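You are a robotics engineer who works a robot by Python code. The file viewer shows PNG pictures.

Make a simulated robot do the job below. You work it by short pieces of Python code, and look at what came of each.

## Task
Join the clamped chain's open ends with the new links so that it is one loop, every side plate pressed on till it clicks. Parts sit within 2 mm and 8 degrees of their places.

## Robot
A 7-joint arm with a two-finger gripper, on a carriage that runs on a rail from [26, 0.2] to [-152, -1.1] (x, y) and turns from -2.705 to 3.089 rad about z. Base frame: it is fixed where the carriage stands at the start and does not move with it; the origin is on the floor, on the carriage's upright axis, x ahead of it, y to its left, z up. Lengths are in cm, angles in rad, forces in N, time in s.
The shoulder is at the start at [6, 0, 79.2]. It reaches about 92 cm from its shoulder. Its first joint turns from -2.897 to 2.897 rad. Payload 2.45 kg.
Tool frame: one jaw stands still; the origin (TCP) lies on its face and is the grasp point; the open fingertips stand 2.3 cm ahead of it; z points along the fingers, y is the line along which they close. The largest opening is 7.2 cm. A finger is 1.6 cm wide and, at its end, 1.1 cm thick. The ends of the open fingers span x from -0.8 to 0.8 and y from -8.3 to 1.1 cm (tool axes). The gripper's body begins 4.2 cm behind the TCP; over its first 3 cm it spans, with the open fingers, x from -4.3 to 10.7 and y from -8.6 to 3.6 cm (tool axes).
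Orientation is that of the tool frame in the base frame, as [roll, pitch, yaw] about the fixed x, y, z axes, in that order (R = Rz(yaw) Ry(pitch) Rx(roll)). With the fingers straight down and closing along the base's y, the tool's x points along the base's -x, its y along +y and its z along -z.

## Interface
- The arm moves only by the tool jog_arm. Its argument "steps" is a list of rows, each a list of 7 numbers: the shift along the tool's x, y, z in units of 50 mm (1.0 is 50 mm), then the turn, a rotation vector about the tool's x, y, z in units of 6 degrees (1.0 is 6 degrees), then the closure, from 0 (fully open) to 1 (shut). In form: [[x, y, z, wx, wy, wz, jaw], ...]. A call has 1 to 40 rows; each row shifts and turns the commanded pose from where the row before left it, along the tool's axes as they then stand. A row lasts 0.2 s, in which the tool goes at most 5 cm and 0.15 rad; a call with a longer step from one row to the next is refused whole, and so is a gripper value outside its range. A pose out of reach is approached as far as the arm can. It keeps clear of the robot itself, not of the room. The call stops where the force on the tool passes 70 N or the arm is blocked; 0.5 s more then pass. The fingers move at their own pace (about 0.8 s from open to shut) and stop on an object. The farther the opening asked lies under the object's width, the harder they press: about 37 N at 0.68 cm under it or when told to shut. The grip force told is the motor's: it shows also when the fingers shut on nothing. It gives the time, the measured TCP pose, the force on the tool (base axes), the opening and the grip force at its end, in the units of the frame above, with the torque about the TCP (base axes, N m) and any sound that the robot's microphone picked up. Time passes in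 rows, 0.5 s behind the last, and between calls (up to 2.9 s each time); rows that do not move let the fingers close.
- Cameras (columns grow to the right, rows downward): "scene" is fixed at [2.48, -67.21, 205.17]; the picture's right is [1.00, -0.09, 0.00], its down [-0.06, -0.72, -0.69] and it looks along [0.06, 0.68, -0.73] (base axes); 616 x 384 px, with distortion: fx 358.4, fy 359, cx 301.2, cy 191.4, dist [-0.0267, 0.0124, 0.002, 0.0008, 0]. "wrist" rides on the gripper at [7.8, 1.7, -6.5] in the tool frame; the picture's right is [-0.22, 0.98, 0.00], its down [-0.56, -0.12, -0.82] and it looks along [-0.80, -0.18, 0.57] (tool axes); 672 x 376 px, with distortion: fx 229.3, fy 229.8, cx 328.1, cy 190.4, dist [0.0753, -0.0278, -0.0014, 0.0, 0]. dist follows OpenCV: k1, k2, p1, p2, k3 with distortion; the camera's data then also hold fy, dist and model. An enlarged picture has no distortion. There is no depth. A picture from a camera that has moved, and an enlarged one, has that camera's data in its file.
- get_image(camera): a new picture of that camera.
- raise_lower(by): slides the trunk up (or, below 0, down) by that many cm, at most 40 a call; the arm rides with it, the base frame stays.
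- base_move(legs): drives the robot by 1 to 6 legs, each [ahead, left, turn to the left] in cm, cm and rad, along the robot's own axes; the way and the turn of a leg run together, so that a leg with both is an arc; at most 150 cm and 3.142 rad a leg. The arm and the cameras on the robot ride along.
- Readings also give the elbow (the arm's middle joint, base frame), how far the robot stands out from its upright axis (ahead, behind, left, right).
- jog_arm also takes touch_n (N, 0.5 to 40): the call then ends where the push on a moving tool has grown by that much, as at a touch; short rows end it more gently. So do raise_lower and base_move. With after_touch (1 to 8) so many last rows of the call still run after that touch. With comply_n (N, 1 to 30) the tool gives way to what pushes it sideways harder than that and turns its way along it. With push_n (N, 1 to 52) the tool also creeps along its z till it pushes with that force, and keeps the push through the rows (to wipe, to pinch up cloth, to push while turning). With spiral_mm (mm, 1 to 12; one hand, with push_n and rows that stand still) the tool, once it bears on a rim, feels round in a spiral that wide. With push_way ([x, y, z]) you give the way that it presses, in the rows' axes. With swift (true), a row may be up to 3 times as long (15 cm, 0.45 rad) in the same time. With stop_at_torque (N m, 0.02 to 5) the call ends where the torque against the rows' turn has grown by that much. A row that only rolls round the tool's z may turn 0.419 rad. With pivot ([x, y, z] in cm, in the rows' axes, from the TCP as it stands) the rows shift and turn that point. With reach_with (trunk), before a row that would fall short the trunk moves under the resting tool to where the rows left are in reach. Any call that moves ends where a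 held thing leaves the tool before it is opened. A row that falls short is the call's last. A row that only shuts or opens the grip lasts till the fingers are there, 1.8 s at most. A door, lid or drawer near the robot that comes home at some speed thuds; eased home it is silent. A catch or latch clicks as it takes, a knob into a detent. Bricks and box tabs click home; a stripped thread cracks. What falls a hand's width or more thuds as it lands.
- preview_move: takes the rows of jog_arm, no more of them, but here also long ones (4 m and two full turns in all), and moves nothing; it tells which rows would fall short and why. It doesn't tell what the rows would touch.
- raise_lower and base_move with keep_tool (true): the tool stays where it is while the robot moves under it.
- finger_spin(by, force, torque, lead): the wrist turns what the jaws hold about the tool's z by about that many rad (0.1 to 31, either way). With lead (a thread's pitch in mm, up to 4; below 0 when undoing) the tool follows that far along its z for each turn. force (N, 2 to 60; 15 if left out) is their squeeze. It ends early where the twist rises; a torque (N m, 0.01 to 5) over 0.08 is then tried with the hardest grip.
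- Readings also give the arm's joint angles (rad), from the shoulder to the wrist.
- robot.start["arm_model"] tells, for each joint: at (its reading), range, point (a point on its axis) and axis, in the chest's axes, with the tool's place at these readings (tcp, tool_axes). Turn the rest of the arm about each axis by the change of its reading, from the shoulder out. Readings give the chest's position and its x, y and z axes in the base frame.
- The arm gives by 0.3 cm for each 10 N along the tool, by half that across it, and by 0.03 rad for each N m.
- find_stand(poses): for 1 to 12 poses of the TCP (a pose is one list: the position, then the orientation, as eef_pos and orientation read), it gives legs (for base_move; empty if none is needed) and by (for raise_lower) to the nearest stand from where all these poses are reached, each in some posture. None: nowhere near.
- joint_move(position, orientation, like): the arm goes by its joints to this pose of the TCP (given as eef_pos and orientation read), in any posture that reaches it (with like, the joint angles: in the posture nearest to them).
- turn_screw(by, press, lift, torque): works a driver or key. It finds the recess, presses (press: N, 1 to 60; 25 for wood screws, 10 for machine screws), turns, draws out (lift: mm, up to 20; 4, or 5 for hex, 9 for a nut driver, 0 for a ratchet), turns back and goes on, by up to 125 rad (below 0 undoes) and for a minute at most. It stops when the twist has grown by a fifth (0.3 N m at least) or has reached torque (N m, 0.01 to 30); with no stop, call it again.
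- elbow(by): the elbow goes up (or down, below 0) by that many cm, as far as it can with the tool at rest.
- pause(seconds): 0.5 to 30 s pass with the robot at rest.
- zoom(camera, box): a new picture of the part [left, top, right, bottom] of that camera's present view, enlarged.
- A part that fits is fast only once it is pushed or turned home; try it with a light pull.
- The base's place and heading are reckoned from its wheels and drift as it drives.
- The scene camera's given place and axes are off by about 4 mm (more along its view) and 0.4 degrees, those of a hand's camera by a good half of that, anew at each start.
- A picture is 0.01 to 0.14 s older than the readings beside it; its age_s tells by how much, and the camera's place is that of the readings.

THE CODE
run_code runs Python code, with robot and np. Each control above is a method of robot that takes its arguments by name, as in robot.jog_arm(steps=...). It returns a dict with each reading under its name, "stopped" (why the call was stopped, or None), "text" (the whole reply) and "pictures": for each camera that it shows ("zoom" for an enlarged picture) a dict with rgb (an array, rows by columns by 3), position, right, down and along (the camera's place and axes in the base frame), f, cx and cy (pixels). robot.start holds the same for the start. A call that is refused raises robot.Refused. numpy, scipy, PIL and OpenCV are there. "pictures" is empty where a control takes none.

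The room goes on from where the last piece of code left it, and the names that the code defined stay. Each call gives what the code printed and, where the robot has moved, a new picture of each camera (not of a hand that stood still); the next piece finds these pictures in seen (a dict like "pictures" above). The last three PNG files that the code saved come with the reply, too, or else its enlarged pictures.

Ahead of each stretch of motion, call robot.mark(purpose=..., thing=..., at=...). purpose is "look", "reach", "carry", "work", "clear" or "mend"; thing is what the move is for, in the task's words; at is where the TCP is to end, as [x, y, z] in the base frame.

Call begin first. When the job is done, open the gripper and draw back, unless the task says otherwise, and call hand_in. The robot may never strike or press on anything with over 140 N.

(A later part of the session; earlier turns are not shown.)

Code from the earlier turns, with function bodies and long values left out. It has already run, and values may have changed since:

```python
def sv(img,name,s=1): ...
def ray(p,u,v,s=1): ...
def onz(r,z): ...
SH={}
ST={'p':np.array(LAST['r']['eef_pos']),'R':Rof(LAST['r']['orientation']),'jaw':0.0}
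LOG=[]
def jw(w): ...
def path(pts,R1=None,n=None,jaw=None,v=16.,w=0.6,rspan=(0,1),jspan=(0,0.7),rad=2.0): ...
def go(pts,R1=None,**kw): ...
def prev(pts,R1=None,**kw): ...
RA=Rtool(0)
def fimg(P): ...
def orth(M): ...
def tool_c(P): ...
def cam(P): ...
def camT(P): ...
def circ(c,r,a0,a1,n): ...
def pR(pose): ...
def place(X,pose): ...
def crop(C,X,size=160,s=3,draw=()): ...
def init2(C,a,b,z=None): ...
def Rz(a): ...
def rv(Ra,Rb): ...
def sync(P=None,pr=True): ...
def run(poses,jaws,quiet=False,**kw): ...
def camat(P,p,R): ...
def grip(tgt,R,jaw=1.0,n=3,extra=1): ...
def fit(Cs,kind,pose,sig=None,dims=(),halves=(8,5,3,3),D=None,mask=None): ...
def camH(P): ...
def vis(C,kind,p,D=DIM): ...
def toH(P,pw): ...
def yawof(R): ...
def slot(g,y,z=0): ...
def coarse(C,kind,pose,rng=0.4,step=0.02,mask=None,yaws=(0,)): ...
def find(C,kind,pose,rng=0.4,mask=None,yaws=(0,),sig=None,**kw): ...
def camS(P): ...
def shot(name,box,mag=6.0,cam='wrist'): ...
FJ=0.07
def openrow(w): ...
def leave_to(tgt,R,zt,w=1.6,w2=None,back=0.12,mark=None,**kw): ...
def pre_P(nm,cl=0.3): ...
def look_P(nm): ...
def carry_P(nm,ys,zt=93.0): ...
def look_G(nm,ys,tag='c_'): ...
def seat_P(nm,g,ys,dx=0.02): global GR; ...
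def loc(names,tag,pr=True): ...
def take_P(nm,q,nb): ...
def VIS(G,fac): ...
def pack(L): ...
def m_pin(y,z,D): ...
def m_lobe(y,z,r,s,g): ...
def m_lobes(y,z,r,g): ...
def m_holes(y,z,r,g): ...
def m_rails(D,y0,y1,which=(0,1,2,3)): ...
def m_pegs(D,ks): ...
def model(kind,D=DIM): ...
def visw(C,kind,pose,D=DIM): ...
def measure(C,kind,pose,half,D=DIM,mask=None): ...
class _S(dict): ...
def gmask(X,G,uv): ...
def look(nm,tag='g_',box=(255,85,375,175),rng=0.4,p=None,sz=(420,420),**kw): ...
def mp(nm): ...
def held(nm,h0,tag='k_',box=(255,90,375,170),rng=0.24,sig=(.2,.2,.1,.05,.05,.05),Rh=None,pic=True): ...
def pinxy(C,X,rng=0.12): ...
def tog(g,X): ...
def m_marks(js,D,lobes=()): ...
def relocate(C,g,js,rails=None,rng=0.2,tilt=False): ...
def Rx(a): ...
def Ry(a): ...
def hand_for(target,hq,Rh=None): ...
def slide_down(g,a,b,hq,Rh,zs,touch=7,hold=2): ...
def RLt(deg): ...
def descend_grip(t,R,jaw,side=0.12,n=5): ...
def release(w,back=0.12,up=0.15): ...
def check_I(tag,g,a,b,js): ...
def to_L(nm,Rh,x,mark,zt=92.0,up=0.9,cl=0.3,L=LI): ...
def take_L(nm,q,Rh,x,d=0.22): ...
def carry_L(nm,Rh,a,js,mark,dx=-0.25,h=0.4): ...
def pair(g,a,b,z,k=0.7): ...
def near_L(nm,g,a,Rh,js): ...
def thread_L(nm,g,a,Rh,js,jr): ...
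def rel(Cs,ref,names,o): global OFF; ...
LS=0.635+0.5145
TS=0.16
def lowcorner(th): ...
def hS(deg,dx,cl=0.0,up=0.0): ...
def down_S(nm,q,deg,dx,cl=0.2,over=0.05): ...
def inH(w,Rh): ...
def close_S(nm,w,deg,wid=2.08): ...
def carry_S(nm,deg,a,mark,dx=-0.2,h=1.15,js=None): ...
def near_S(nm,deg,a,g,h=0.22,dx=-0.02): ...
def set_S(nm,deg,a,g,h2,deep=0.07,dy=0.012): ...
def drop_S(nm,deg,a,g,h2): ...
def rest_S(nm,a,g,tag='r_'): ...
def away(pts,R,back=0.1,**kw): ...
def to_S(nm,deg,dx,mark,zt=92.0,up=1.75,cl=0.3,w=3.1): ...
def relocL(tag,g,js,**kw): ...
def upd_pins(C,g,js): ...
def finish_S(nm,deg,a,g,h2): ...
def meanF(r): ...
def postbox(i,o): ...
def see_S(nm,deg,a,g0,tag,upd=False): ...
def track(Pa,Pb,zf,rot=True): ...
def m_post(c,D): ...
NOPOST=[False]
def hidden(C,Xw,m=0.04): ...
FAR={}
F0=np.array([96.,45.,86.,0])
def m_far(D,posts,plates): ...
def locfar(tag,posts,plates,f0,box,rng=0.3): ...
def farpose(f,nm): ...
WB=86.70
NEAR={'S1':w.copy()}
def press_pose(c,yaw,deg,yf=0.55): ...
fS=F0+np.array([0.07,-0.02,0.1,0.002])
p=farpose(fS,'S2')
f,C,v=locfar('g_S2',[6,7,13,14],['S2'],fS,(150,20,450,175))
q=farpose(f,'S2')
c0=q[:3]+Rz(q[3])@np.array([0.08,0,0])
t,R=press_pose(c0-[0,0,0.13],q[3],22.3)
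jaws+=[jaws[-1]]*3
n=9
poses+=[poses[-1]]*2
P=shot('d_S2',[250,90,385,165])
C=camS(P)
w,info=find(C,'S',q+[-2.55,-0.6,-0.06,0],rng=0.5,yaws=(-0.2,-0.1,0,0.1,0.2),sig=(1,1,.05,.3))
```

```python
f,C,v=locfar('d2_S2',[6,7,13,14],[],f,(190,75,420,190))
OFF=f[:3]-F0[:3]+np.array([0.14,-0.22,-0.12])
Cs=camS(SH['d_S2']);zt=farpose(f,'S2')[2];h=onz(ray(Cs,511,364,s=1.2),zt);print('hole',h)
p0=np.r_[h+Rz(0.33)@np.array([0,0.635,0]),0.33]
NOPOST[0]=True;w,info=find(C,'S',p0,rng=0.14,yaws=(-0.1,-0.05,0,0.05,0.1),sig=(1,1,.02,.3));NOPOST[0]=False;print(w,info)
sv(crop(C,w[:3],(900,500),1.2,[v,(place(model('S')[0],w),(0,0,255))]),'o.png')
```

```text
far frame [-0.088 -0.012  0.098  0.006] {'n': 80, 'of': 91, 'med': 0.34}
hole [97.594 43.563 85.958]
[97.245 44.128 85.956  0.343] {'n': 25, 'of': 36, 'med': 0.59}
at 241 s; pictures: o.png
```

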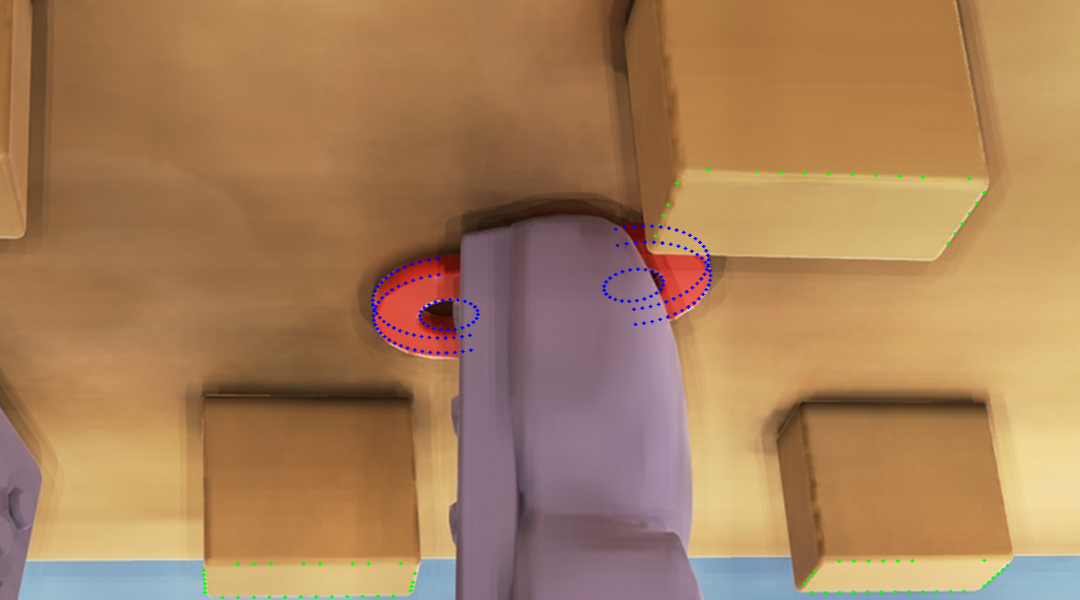

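```python
zb=w[2]-TS;u=Rz(w[3])@np.array([1.,0,0]);c1=np.r_[w[:2],zb]+u*0.85
t,R=press_pose(c1-[0,0,0.05],w[3],19.5)
robot.mark(purpose='mend',thing='side plate 6 (pull it clear of the posts)',at=t.tolist())
poses,jaws=path([ST['p']+[0,0,0.55],t+[0,0,0.75],t],R,n=8,rad=0.4);poses+=[poses[-1]]*2;jaws+=[jaws[-1]]*2
r=run(poses,jaws)
P=shot('h_S2',[270,85,382,147.6]);C=camS(P);NOPOST[0]=True
w2,info=find(C,'S',w,rng=0.3,yaws=(-0.1,-0.05,0,0.05,0.1),sig=(1,1,.05,.3));print(w2,info,'in hand',inH(w2,RLt(19.5)),lowcorner(np.radians(19.5)))
sv(crop(C,w2[:3],(560,340),1.3,[vis(C,'S',w2)]),'o.png');NOPOST[0]=False
```

```text
t 242.8 F [-0.2, 1.3, 2.8] M [0.04, -0.03, -0.01] w 3.42 g 0.1 j4 0.511 cz 104.2  ['mean force: [-0.44, 0.15, 2.23]']
[97.284 44.065 85.894  0.349] {'n': 50, 'of': 61, 'med': 0.45} in hand [-0.82   0.478 -2.287  0.005] [ 0.014 -2.435]
at 243 s; pictures: scene, wrist, o.png
```

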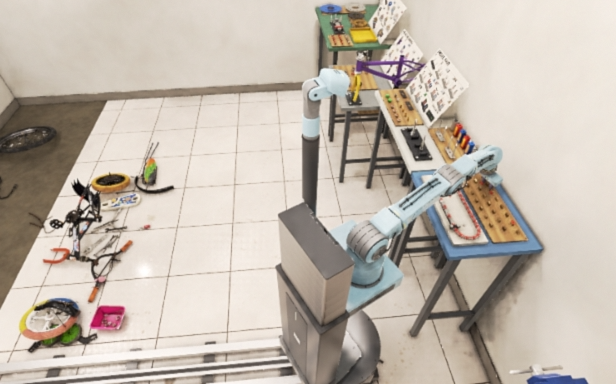

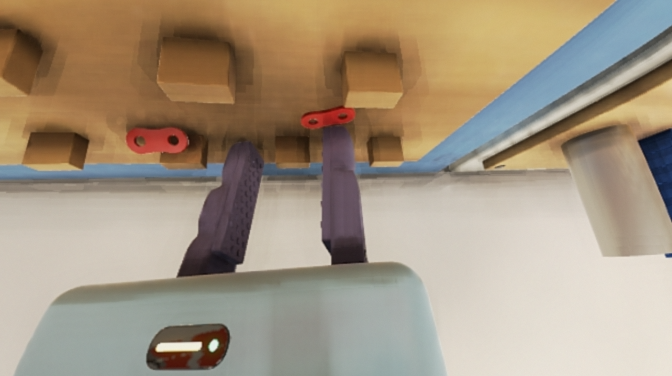

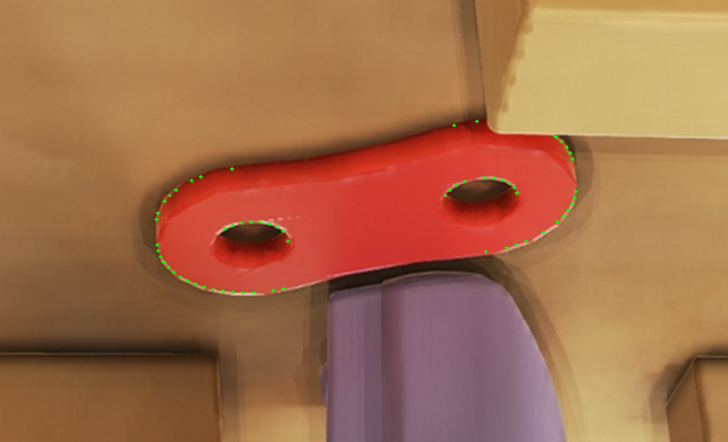

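```python
n=6;poses=[]
for i in range(1,n+1):
    s=i/n;s=s*s*(3-2*s)
    poses.append(press_pose(c1-u*1.45*s+[0,-0.05*s,-0.04],w[3],19.5-3.5*s))
poses+=[poses[-1]]*2
robot.mark(purpose='work',thing='side plate 6 (pull it clear of the posts)',at=poses[-1][0].tolist())
r=run(poses,[ST['jaw']]*len(poses))
f,C,v=locfar('h2_S2',[6,7,13,14],[],f,(190,75,420,190));OFF=f[:3]-F0[:3]+np.array([0.14,-0.22,-0.12])
NOPOST[0]=True;w3,info=find(C,'S',np.r_[w2[:3]-u*1.18,w2[3]],rng=0.3,yaws=(-0.1,-0.05,0,0.05,0.1),sig=(1,1,.05,.3));print(w3,info);vv=vis(C,'S',w3);NOPOST[0]=False
sv(crop(C,w3[:3],(900,450),1.1,[v,vv]),'o.png')
for i in(6,14,15): print(i,farpose(f,i)[:2])
```

```text
t 244.5 F [2.1, 1.0, 4.3] M [0.01, -0.05, 0.01] w 3.42 g 0.1 j4 0.585 cz 104.2  ['mean force: [1.71, 1.03, 3.92]']
far frame [ 0.011 -0.035  0.057  0.003] {'n': 80, 'of': 94, 'med': 0.45}
[96.168 43.633 85.907  0.283] {'n': 44, 'of': 50, 'med': 0.36}
6 [94.419 44.898]
14 [99.246 42.586]
15 [99.147 37.802]
at 245 s; pictures: scene, wrist, o.png
```

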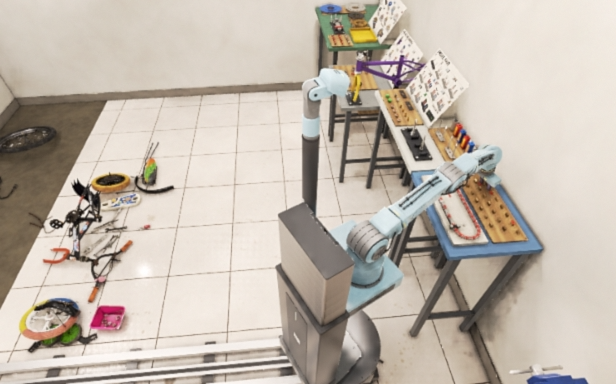

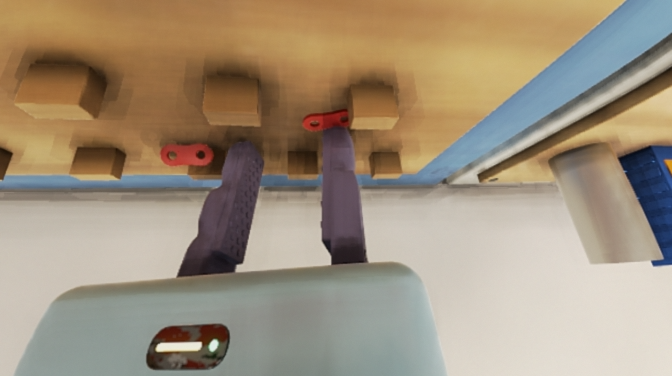

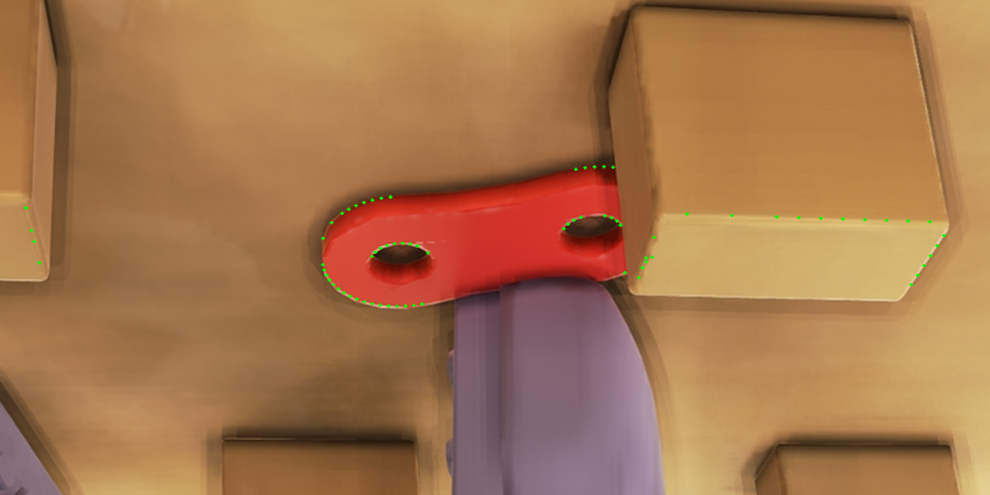

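```python
DEG2=16;t,R=hand_for(w3,hS(DEG2,0.12,0.22),RLt(DEG2));t=t-[0,0,0.06]
robot.mark(purpose='reach',thing='side plate 6',at=t.tolist())
poses,jaws=path([ST['p']+u*0.2+[0,0,0.7],t+[0,0,0.8],t],R,n=9,rad=0.4,jaw=jw(3.1),jspan=(0.2,1),rspan=(0.1,0.8));poses+=[poses[-1]]*2;jaws+=[jaws[-1]]*2
r=run(poses,jaws)
P=shot('e2_S2',[240,100,352,162.6]);C=camS(P);NOPOST[0]=True
w4,info=find(C,'S',w3,rng=0.25,sig=(1,1,.1,.1));print(w4,info,'in hand',inH(w4,RLt(DEG2)),'planned',hS(DEG2,0.12,0.22))
sv(crop(C,w4[:3],(560,300),1.3,[vis(C,'S',w4)]),'o.png');NOPOST[0]=False
```

```text
t 246.8 F [0.0, 0.1, 0.7] M [-0.01, 0.0, -0.03] w 3.13 g 0.0 j4 0.593 cz 104.2  ['mean force: [-0.19, 0.01, 2.09]']
[95.963 43.659 85.948  0.315] {'n': 38, 'of': 39, 'med': 0.26} in hand [-0.204 -1.218 -2.171  0.031] planned [-0.015 -1.299 -2.271  0.   ]
at 247 s; pictures: scene, wrist, o.png
```

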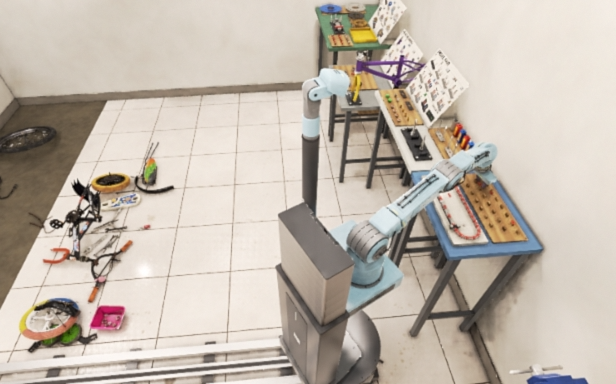

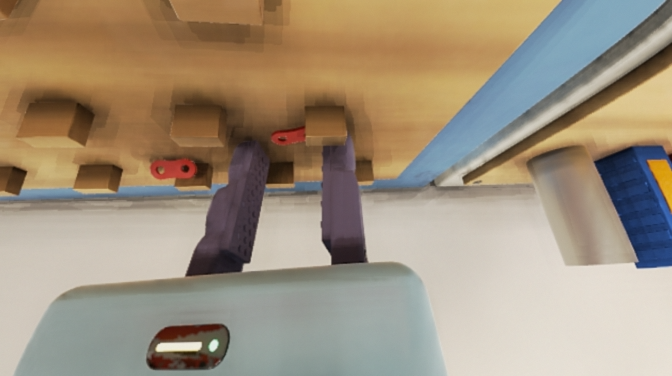

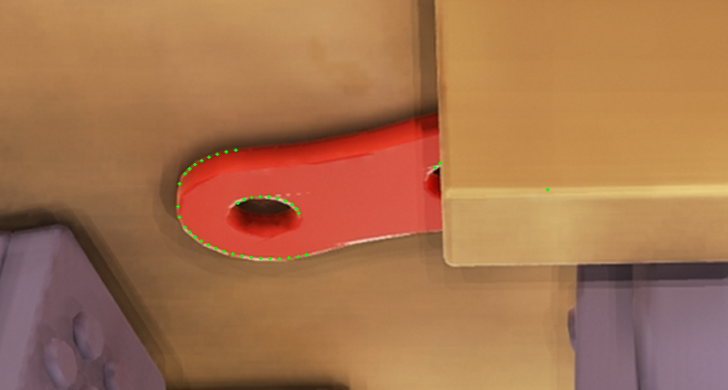

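```python
NOPOST[0]=True;w4,info=fit(C,'S',np.r_[w4[:3]+(w4[:3]-C['position'])*((ST['p'][2]-2.275-w4[2])/(w4[2]-C['position'][2])),w3[3]],sig=(1,1,.005,.02),halves=(4,3));NOPOST[0]=False
h0=inH(w4,RLt(DEG2));print(h0,info)
r=run([(ST['p'],ST['R'])],[jw(2.08)])
def lay(nm,deg,y,h0,mark):
    T=np.array([78.6,y,WB+TS,0.0]);pt,Rt=hand_for(T,h0,RLt(deg))
    robot.mark(purpose='carry',thing=mark,at=pt.tolist())
    go([ST['p']+[0,0,3.3],np.r_[pt[:2],91.6],pt+[0,0,0.45]],Rt,rad=1.2,rspan=(0.2,0.85))
    P=shot('c_h'+nm,[240,100,352,162.6]);Ch=camat(P,np.zeros(3),RLt(deg))
    h2,info=find(Ch,'S',np.r_[h0,0,0],rng=0.2,yaws=(-0.06,0,0.06),sig=(.2,.2,.02,.1,.03,.2));print('held',h2,info)
    sv(crop(Ch,h2[:3],(400,260),1.4,[vis(Ch,'S',h2)]),'o.png');return h2,info
if 2.15<r['gripper_width']<2.33 and r['grasp_force']>5:
    h0[1]=-1.085;h2,info=lay('S2',DEG2,32.0,h0,'side plate 6')
```

```text
[-0.041 -1.293 -2.275  0.012] {'n': 31, 'of': 36, 'med': 0.31}
t 247.5 F [0.8, 0.4, 4.0] M [0.02, 0.0, -0.05] w 2.25 g 11.2 j4 0.599 cz 104.2  ['mean force: [-0.03, -0.12, 3.47]']
t 250.6 F [-0.7, -0.6, -0.1] M [-0.03, -0.03, 0.03] w 2.25 g 10.5 j4 1.792 cz 104.2  
held [ 0.042 -1.115 -2.272 -0.016 -0.002 -0.021] {'n': 57, 'of': 62, 'med': 0.32}
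at 251 s; pictures: scene, wrist, o.png
```

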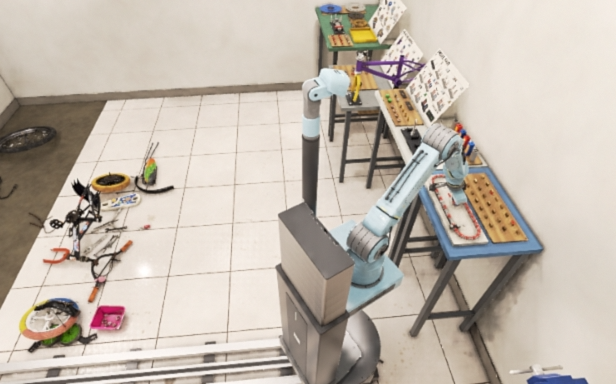

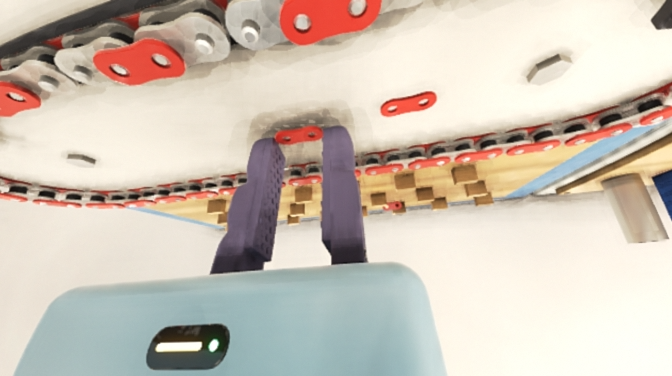

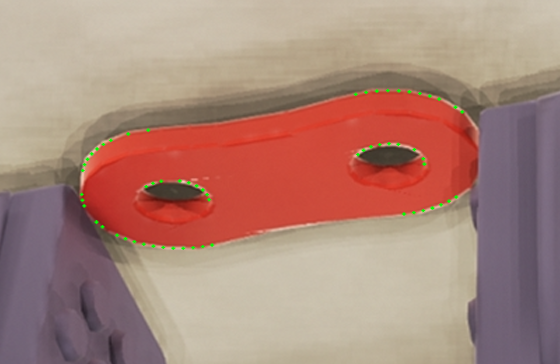

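```python
P=shot('c_S2',[360,75,472,137]);C=camS(P);w,info=find(C,'S',NEAR['S1'],rng=0.3,sig=(1,1,.3,.05));print('S1',w,info)
t=ST['p'].copy();t[2]=w[2]-h2[2]-0.04;print('down by',t[2]-ST['p'][2])
poses,jaws=path([t],ST['R'],n=4);poses+=[poses[-1]]*2;jaws+=[jaws[-1]]*2
r=run(poses,jaws)
robot.mark(purpose='clear',thing='side plate 6',at=(ST['p']+[0,0.1,0.2]).tolist())
run([(ST['p'],ST['R'])],[jw(2.75)])
P=shot('r_hS2',[240,100,352,162.6]);C=camS(P);w,info=find(C,'S',np.r_[ST['p']+h2[:3],0],rng=0.25,sig=(1,1,.03,.1));print(w,info);NEAR['S2']=w.copy()
# the leaning plate, from two views
for s_ in('t_S3','t_S4','t_S5'):
    Cs=camS(SH[s_]);p=FAR['S3']+[0.05,0,0.05,0,0,0];NOPOST[0]=True
    print(s_,*find(Cs,'S',p,rng=0.4,sig=(1,1,.3,.1,.1,.1)));NOPOST[0]=False
DEG3=10.2;lc=lowcorner(np.radians(DEG3))
def h3(cl,up=0,dx=1.35): return np.array([lc[0]+dx,FJ-LS-cl,lc[1]+0.47-up,0])
def mid3(p): return np.r_[p[:3]-0.08*pR(p)[:,2],p[3]]
p=farpose(f,'S3');t,R=hand_for(mid3(p),h3(0.45,1.7,1.42),RLt(DEG3))
print(prev([np.r_[ST['p'][:2],91.8],np.r_[t[:2],91.2],t,t-[0,0,1.8]],R))
robot.mark(purpose='reach',thing='side plate 7',at=(t-[0,0,1.7]).tolist())
away([91.8,np.r_[t[:2],91.2],t],R,rad=1.2,rspan=(0.15,0.95),jaw=jw(3.2),jspan=(0.15,1))
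FAR[15]=FAR[14]+[0.0,-4.675,0,0]
f,C,v=locfar('g_S3',[7,8,14,15],[],f,(215,20,450,175));NOPOST[0]=True
q,info=find(C,'S',farpose(f,'S3'),rng=0.2,sig=(1,1,.3,.1,.1,.1));print(q,info,q-farpose(f,'S3'));vv=vis(C,'S',q);NOPOST[0]=False
sv(crop(C,q[:3],(900,600),1.0,[v,vv]),'o.png')
```

```text
S1 [78.597 36.947 86.85   0.006] {'n': 60, 'of': 71, 'med': 0.39}
down by -0.5027669885432289
t 251.9 F [0.3, 0.0, 2.9] M [0.0, -0.03, -0.02] w 2.25 g 10.2 j4 1.792 cz 104.2  ['mean force: [-0.31, -0.09, 2.53]']
t 252.5 F [-0.8, -0.2, 2.3] M [0.02, 0.01, -0.04] w 2.72 g 0.0 j4 1.792 cz 104.2  ['mean force: [0.27, -0.22, 2.86]']
[78.589 31.96  86.818 -0.017] {'n': 57, 'of': 65, 'med': 0.33}
t_S3 [98.585 37.097 86.387  0.097 -0.001 -1.11 ] {'n': 57, 'of': 67, 'med': 0.37}
t_S4 [98.68  37.134 86.18   0.086  0.011 -1.086] {'n': 67, 'of': 71, 'med': 0.28}
t_S5 [98.678 37.157 86.14   0.072  0.034 -1.082] {'n': 62, 'of': 70, 'med': 0.38}
every row is in reach
t 255.7 F [0.8, -0.1, 0.6] M [-0.01, 0.02, 0.03] w 3.26 g 0.0 j4 0.56 cz 104.2  
far frame [ 0.182 -0.035  0.144  0.   ] {'n': 85, 'of': 102, 'med': 0.43}
[98.761 37.07  86.371  0.097 -0.019 -1.088] {'n': 68, 'of': 74, 'med': 0.29} [ 0.049 -0.106 -0.075  0.041 -0.05   0.023]
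at 256 s; pictures: scene, wrist, o.png
```

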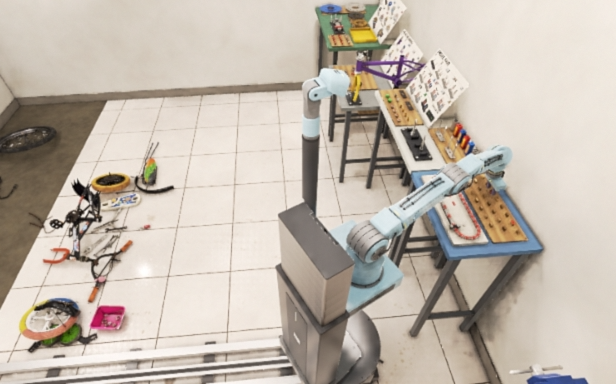

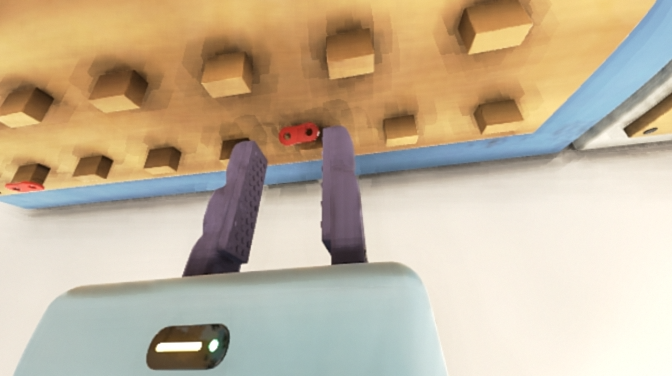

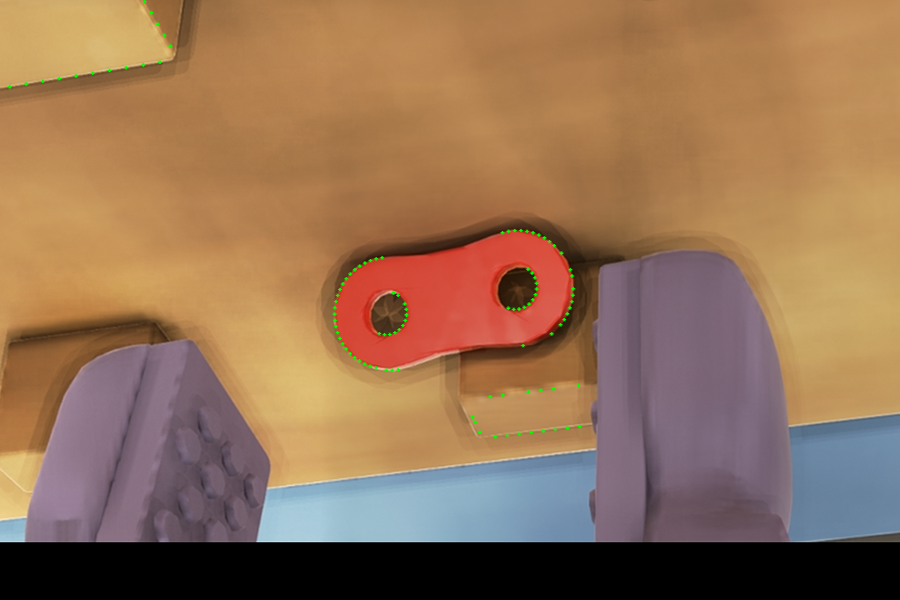

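```python
def h3(cl,up=0,dx=1.35): return np.array([lc[0]+dx,FJ-LS-cl,lc[1]+0.43-up,0])
m=mid3(q);m[3]=0.088
t,R=hand_for(m,h3(0.5,0,1.45),RLt(DEG3));t2,_=hand_for(m,h3(0.22,0,1.42),RLt(DEG3))
poses,jaws=path([t+[0,0,0.9],t+[0,0,0.1],t2],R,n=7,rad=0.25,rspan=(0,0.5));poses+=[poses[-1]]*2;jaws+=[jaws[-1]]*2
r=run(poses,jaws,touch_n=5)
f,C,v=locfar('e_S3',[7,8,14],[],f,(215,45,450,175));NOPOST[0]=True
w,info=find(C,'S',q,rng=0.25,sig=(1,1,.3,.02,.02,.05));print(w,info,w-q);vv=vis(C,'S',w);NOPOST[0]=False
print('in hand',inH(mid3(w),RLt(DEG3)),'wanted',h3(0.1,0,1.33),'post face in hand',inH(farpose(f,15)-[0.33,-0.5,0,0],RLt(DEG3)),'far corner',lc[0]+1.6*np.cos(np.radians(DEG3)))
sv(crop(C,w[:3],(600,400),1.3,[v,vv]),'o.png')
```

```text
t 257.7 F [0.3, 0.0, -0.2] M [0.04, 0.03, 0.01] w 3.26 g 0.0 j4 0.583 cz 104.2  ['mean force: [-0.53, -0.21, -0.01]']
far frame [ 0.186 -0.023  0.143 -0.003] {'n': 70, 'of': 82, 'med': 0.36}
[98.742 37.093 86.376  0.094 -0.023 -1.08 ] {'n': 58, 'of': 62, 'med': 0.3} [-0.019  0.023  0.005 -0.003 -0.004  0.008]
in hand [ 1.022 -1.276 -1.971  0.006] wanted [ 0.95  -1.179 -1.975  0.   ] post face in hand [ 1.39   0.005 -1.041 -0.089] far corner 1.1946513891104351
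at 258 s; pictures: scene, wrist, o.png
```

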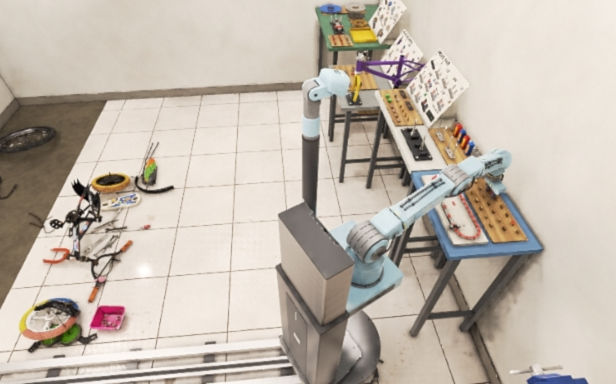

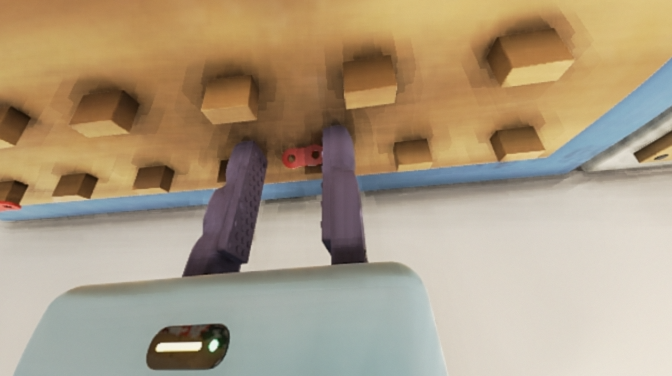

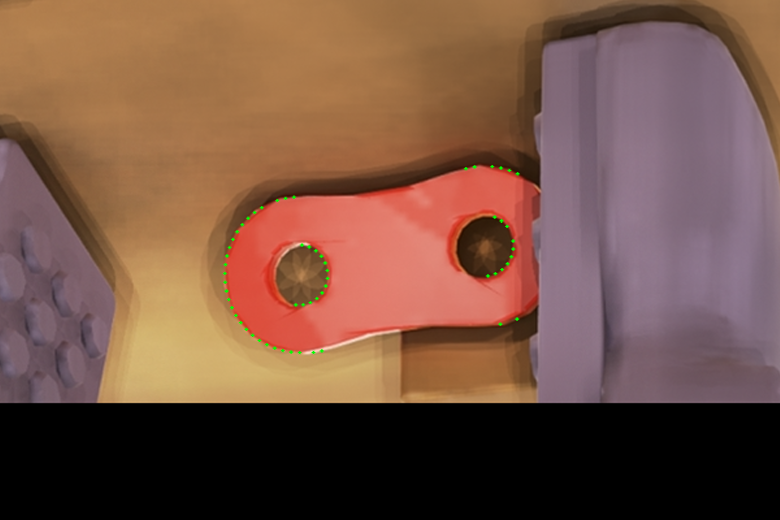

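```python
import inspect
P=shot('s3_pre',[240,80,380,190]);C=camS(P)
w2,info=fit(C,'S',w,sig=[.2,.2,.1,.1,.05,.1]);print(w2,info, inH(mid3(w2),RLt(DEG3)))
sv(crop(C,w[:3],(700,560),1.2,[vis(C,'S',w2)]),'o.png')
print(hand_for(mid3(w),h3(0.1,0,1.33),RLt(DEG3))[0]-ST['p'])
```

```text
[98.744 37.092 86.374  0.093 -0.022 -1.084] {'n': 54, 'of': 60, 'med': 0.35} [ 1.024 -1.276 -1.972  0.005]
[ 0.074 -0.096  0.005]
at 258 s; pictures: o.png
```

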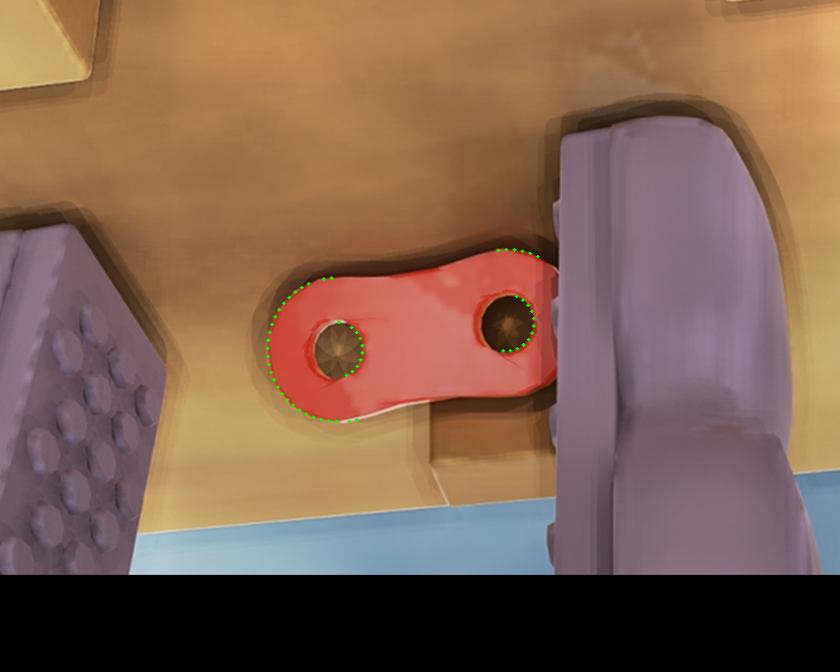

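```python
pt,Rt=hand_for(mid3(w2),h3(0.08,0,1.33),RLt(DEG3))
robot.mark(purpose='reach',thing='side plate',at=pt.tolist())
r=grip(pt,Rt,jaw=jw(2.08),n=2,extra=1)
P=shot('s3_g',[240,80,380,190]);Ch=camat(P,np.zeros(3),RLt(DEG3))
hw=np.r_[inH(w2,RLt(DEG3)),w2[4:]]
h,info=find(Ch,'S',hw,rng=0.25,sig=[.2,.2,.1,.1,.05,.2]);print(hw,h,info)
sv(crop(Ch,h[:3],(700,560),1.2,[vis(Ch,'S',h)]),'o.png')
```

```text
t 258.8 F [0.0, -0.2, -0.4] M [0.02, 0.01, 0.01] w 2.23 g 6.7 j4 0.578 cz 104.2  ['mean force: [0.25, -0.3, -0.53]']
[ 0.879 -1.158 -1.938  0.    -0.022 -1.084] [ 0.803 -1.098 -1.89   0.071 -0.005 -1.107] {'n': 28, 'of': 33, 'med': 0.2}
at 259 s; pictures: scene, wrist, o.png
```

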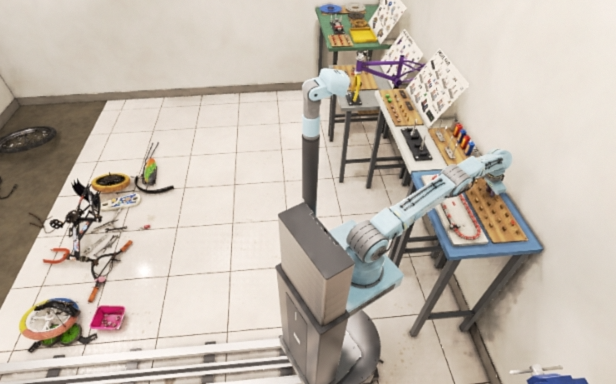

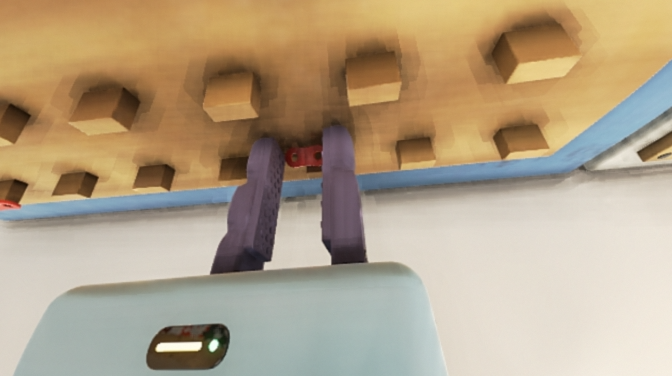

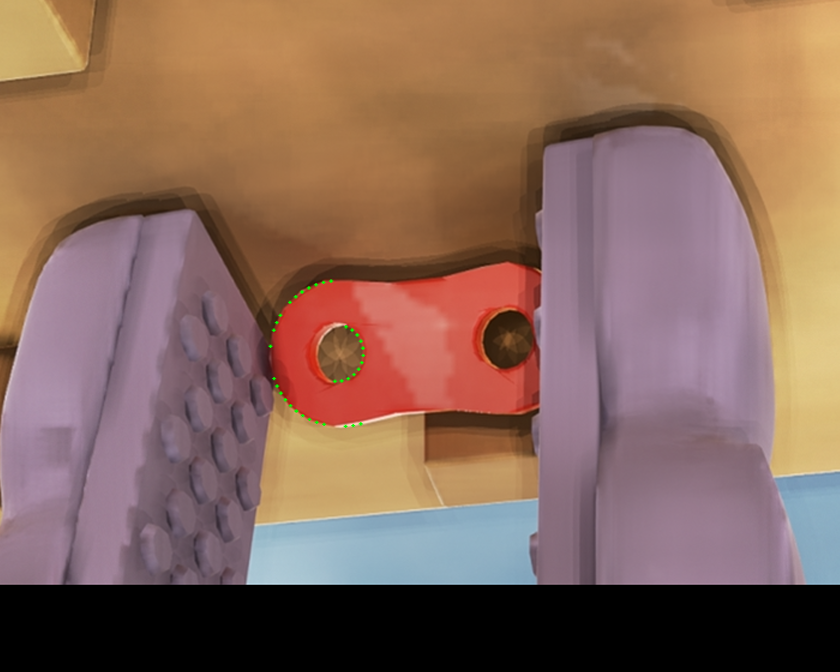

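```python
NOPOST[0]=True
h,info=fit(Ch,'S',h,sig=[.2,.2,.1,.1,.05,.2]);print(h,info)
# plate in tool frame
Rh0=RLt(DEG3);Rh1=RLt(-12)
mt=Rh0.T@mid3(h)[:3];Rt_=Rh0.T@pR(h);print('tool',mt)
m1=Rh1@mt;R1_=Rh1@Rt_;print('after tilt',m1,R1_[:,2])
low=m1[2]-0.515*abs(R1_[2,0])-0.08*abs(R1_[2,2]);print('low',low)
pt=np.array([78.6-m1[0],27.0-m1[1],WB-low]);print(pt)
pts=[ST['p']+[-0.22,0,0.45],ST['p']+[-0.3,0,3.6],np.r_[pt[:2],91.8],pt+[0,0,0.5]]
print(prev(pts,Rh1,rad=1.0,rspan=(0.2,0.85)))
```

```text
[ 0.738 -1.079 -1.855  0.09  -0.002 -1.114] {'n': 35, 'of': 38, 'med': 0.29}
tool [-0.462 -1.073  2.004]
after tilt [ 0.035 -1.073 -2.056] [-0.661 -0.079  0.746]
low -2.4579874735346405
[78.565 28.073 89.158]
every row is in reach
at 259 s; pictures: scene, wrist
```

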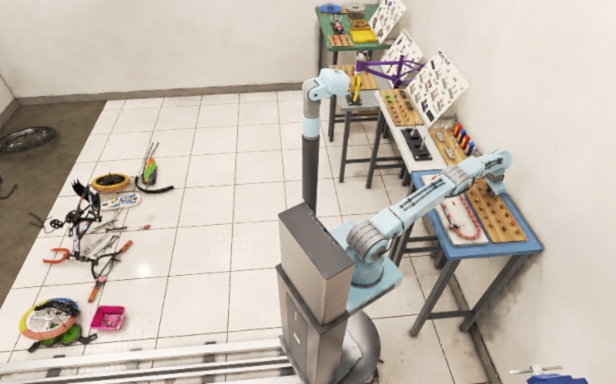

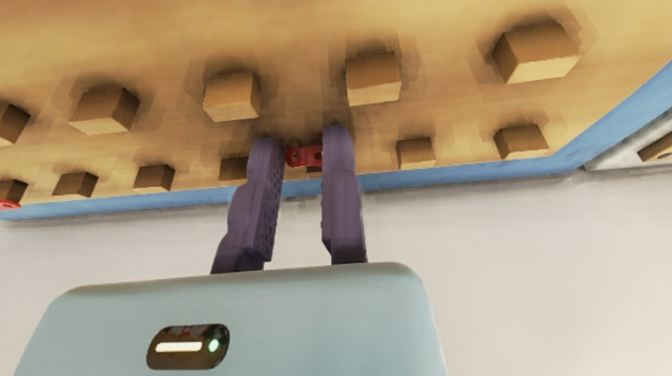

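```python
robot.mark(purpose='carry',thing='side plate',at=pt.tolist())
r=go(pts,Rh1,rad=1.0,rspan=(0.2,0.85))
P=shot('s3_h',[240,80,380,190]);Ch=camat(P,np.zeros(3),Rh1)
h0=np.r_[m1+0.08*R1_[:,2],0.05,0,-0.73]
h1,info=find(Ch,'S',h0,rng=0.25,sig=[.2,.2,.1,.1,.05,.3]);print(h0,h1,info)
sv(crop(Ch,h1[:3],(700,560),1.2,[vis(Ch,'S',h1)]),'o.png')
```

```text
t 262.1 F [-0.4, 0.5, -0.1] M [-0.03, -0.01, 0.02] w 2.21 g 6.9 j4 1.587 cz 104.11  
[-0.017 -1.079 -1.996  0.05   0.    -0.73 ] [-0.011 -1.073 -1.996  0.041  0.053 -0.722] {'n': 37, 'of': 39, 'med': 0.2}
at 262 s; pictures: scene, wrist, o.png
```

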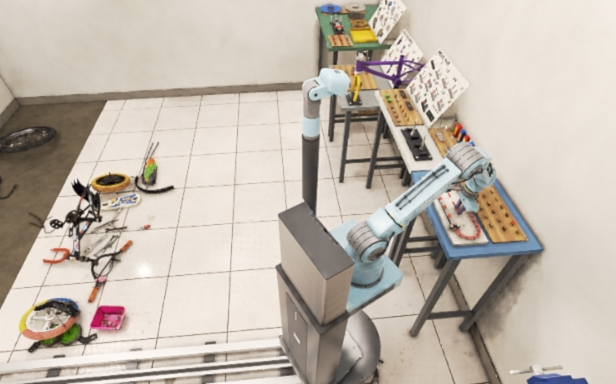

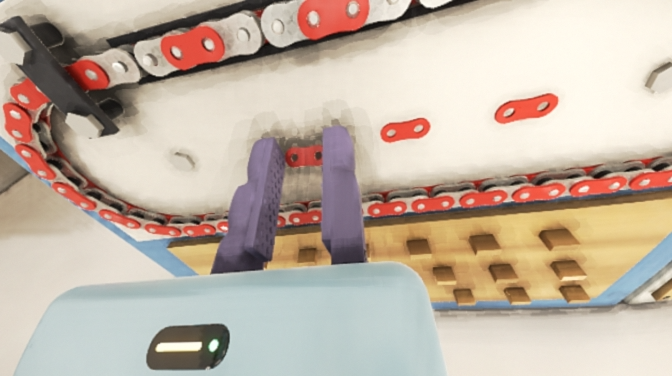

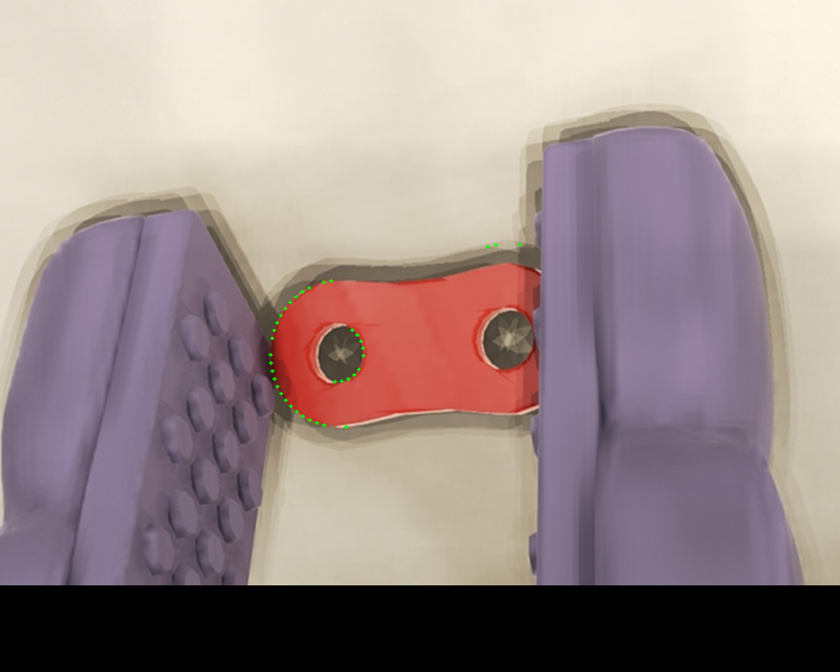

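```python
s=ST['p'].copy();R=ST['R']
poses=[(s-[0,0,d],R) for d in (0.2,0.38,0.5,0.58,0.64)]+[(s-[0,0,0.64],R)]*2
r=run(poses,[ST['jaw']]*len(poses),touch_n=3)
print(r['eef_pos'],ST['p'],meanF(r))
P=shot('s3_h2',[240,80,380,190]);Ch=camat(P,np.zeros(3),Rh1)
h0=np.r_[m1+0.08*R1_[:,2],0.0,0,-0.73]
h1,info=find(Ch,'S',h0,rng=0.15,sig=[.2,.2,.1,.03,.03,.3]);print(h0,h1,info)
sv(crop(Ch,h1[:3],(700,560),1.2,[vis(Ch,'S',h1)]),'o.png')
```

```text
t 263.3 F [0.0, 0.8, 0.5] M [0.03, -0.01, 0.0] w 2.21 g 7.3 j4 1.588 cz 104.11 stopped in row 4: the force on the tool changed by as much as was asked; the commanded pose now lies on the row's line, as far along as the tool got ["stopped in row 4: the force on the tool changed by as much as was asked; the commanded pose now lies on the row's line, as far along as the tool got"]
[78.2, 27.85, 89.42] [78.565 28.073 89.018] [0.  0.8 0.5]
[-0.017 -1.079 -1.996  0.     0.    -0.73 ] [-0.018 -1.07  -1.991  0.057  0.034 -0.714] {'n': 36, 'of': 39, 'med': 0.41}
at 263 s; pictures: scene, wrist, o.png
```

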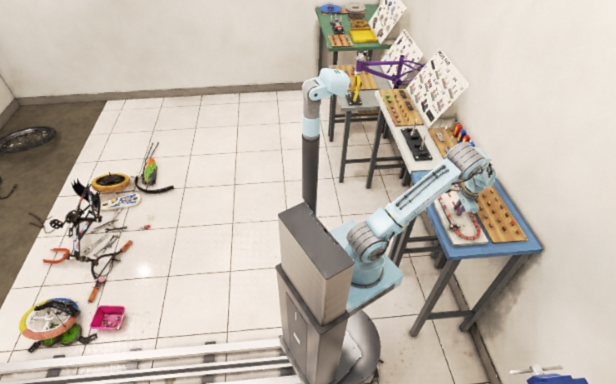

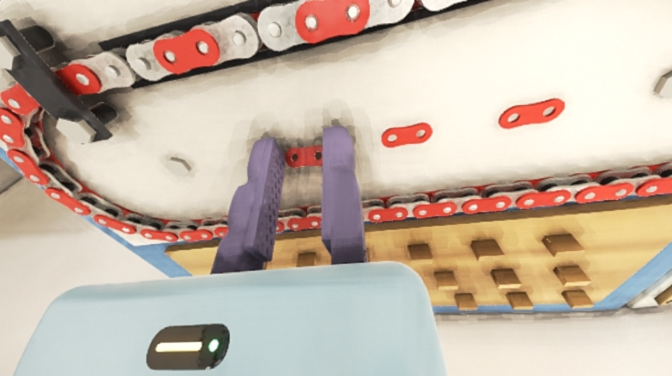

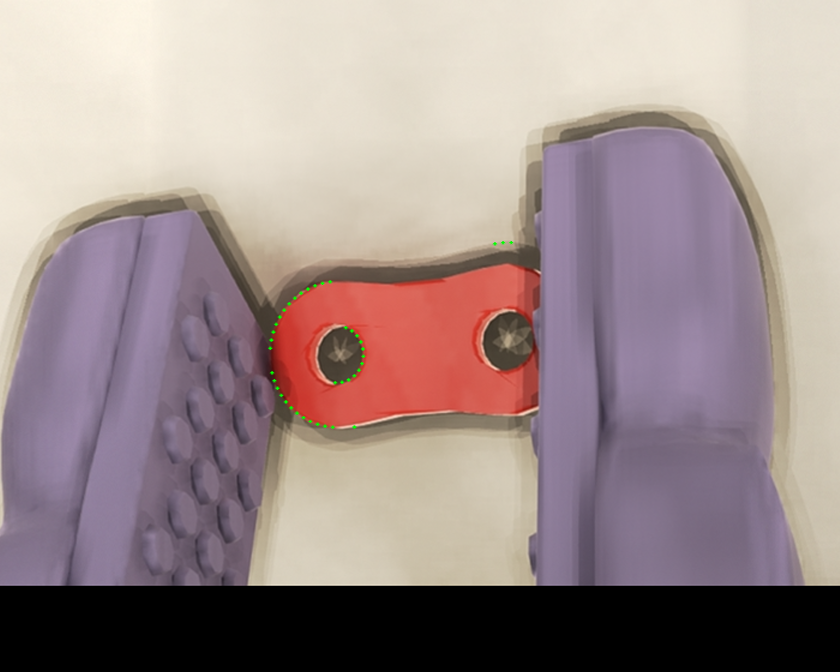

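```python
for L in LOG[-6:]: print(L['cmd'],L['r']['eef_pos'],np.array(L['r']['eef_pos'])-L['cmd'],L['r']['wrist_force'])
ST['p']=s-[0,0,0.52]
P=shot('s3_b',[370,85,580,160]);C=camS(P)
for nm in ('S2','S1'):
    q,info=find(C,'S',NEAR[nm][:4],rng=0.4,sig=[1,1,1,.2]);print(nm,q,info,q-NEAR[nm][:4])
print(r['text'])
```

```text
[78.654 33.084 89.082] [78.27, 32.88, 89.26] [-0.384 -0.204  0.178] [-0.8, -0.2, 2.3]
[97.506 38.656 89.959] [97.1, 38.56, 90.06] [-0.406 -0.096  0.101] [0.8, -0.1, 0.6]
[97.682 38.279 88.309] [97.31, 38.24, 88.29] [-0.372 -0.039 -0.019] [0.3, 0.0, -0.2]
[97.762 38.164 88.312] [97.28, 38.06, 88.27] [-0.482 -0.104 -0.042] [0.0, -0.2, -0.4]
[78.565 28.073 89.658] [78.27, 27.97, 89.69] [-0.295 -0.103  0.032] [-0.4, 0.5, -0.1]
[78.565 28.073 89.018] [78.2, 27.85, 89.42] [-0.365 -0.223  0.402] [0.0, 0.8, 0.5]
S2 [78.636 31.898 86.815 -0.014] {'n': 65, 'of': 71, 'med': 0.38} [ 0.046 -0.062 -0.003  0.003]
S1 [78.629 36.882 86.84   0.008] {'n': 62, 'of': 70, 'med': 0.28} [ 0.041 -0.098  0.008 -0.001]
time_s: 263.3
eef_pos: [78.2, 27.85, 89.42]
orientation: [-3.14, -0.212, -3.14]
wrist_force: [0.0, 0.8, 0.5]
moment: [0.03, -0.01, 0.0]
gripper_width: 2.21
grasp_force: 7.3
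joint angles: [0.145, 0.838, 0.208, 1.588, -0.363, 1.075, 0.237]
elbow: [61.36, 14.13, 128.65]
joints allow a turn about the tool's z of: [4.712, -3.665]
trunk travel left (down, up): [-52.5, 6.5]
robot x, y, heading: [25.92, 0.41, 0.472]
stands out: [68.4, 183.2, 99.6, 21.8]
chest position: [25.63, 0.08, 104.11]
chest axes: [[0.8915, 0.453, 0.0], [-0.453, 0.8915, 0.0], [0.0, 0.0, 1.0]]
stopped in row 4: the force on the tool changed by as much as was asked; the commanded pose now lies on the row's line, as far along as the tool got
at 263 s; pictures: 1000_zoom.png, 1001_zoom.png, 1002_zoom.png
```

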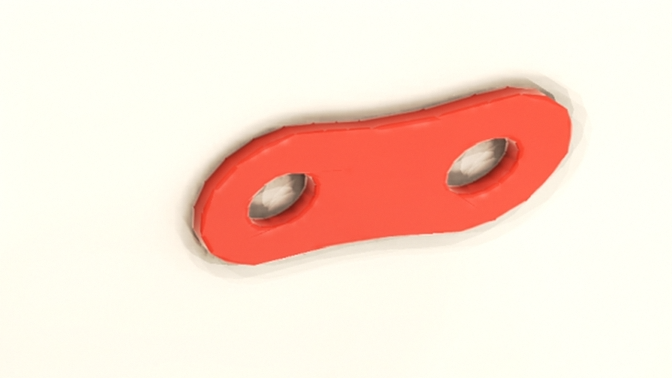

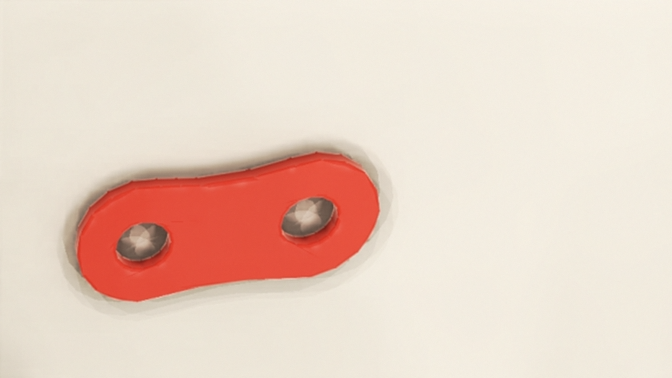

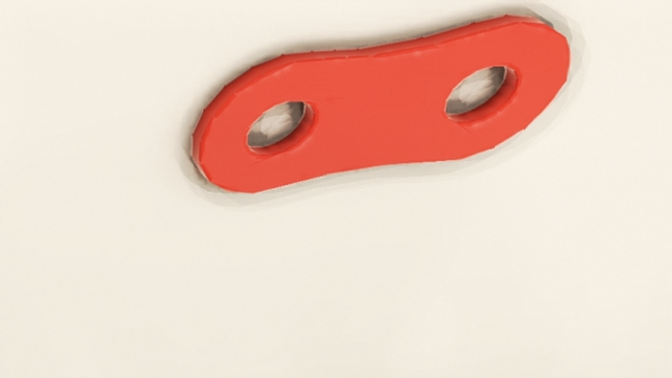

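```python
hA=lambda cl,up: np.array([FJ-0.5145-cl,0,-2.3+TS-up,0])   # plate pose in the hand, crosswise grip
guess=np.array([78.72,27.0,WB+TS,0.0])
pt,Rt=hand_for(guess,hA(0.3,1.1),RA);print(pt)
s=ST['p'].copy();R=ST['R'].copy()
robot.mark(purpose='clear',thing='side plate',at=(s+[0,0.15,0.1]).tolist())
r=run([(s,R),(s+[0,0.15,0.05],R),(s+[0,0.2,0.2],R)],[jw(3.0)]*3)
robot.mark(purpose='reach',thing='side plate',at=pt.tolist())
r=go([ST['p']+[0,0,1.4],pt+[0,0,0.5],pt],Rt,rad=0.6,rspan=(0.15,1.0),jaw=jw(1.75),jspan=(0.4,1),w=0.72)
P=shot('a_S3',[250,80,380,190]);C=camS(P)
q,info=find(C,'S',guess,rng=0.6,yaws=(-0.2,-0.1,0,0.1,0.2),sig=[1,1,.3,.3]);print(q,info,inH(q,RA))
sv(crop(C,q[:3],(700,560),1.2,[vis(C,'S',q)]),'o.png')
```

```text
[79.465 27.    90.1  ]
t 264.5 F [1.6, 0.3, 0.0] M [0.02, 0.02, 0.01] w 3.02 g 0.0 j4 1.583 cz 104.11  
t 268.3 F [0.4, 0.2, 0.1] M [-0.01, 0.03, -0.01] w 1.71 g 0.0 j4 1.716 cz 104.11  
[78.823 26.936 86.71   0.01 ] {'n': 61, 'of': 64, 'med': 0.28} [-0.641 -0.064 -3.39   0.01 ]
at 268 s; pictures: scene, wrist, o.png
```

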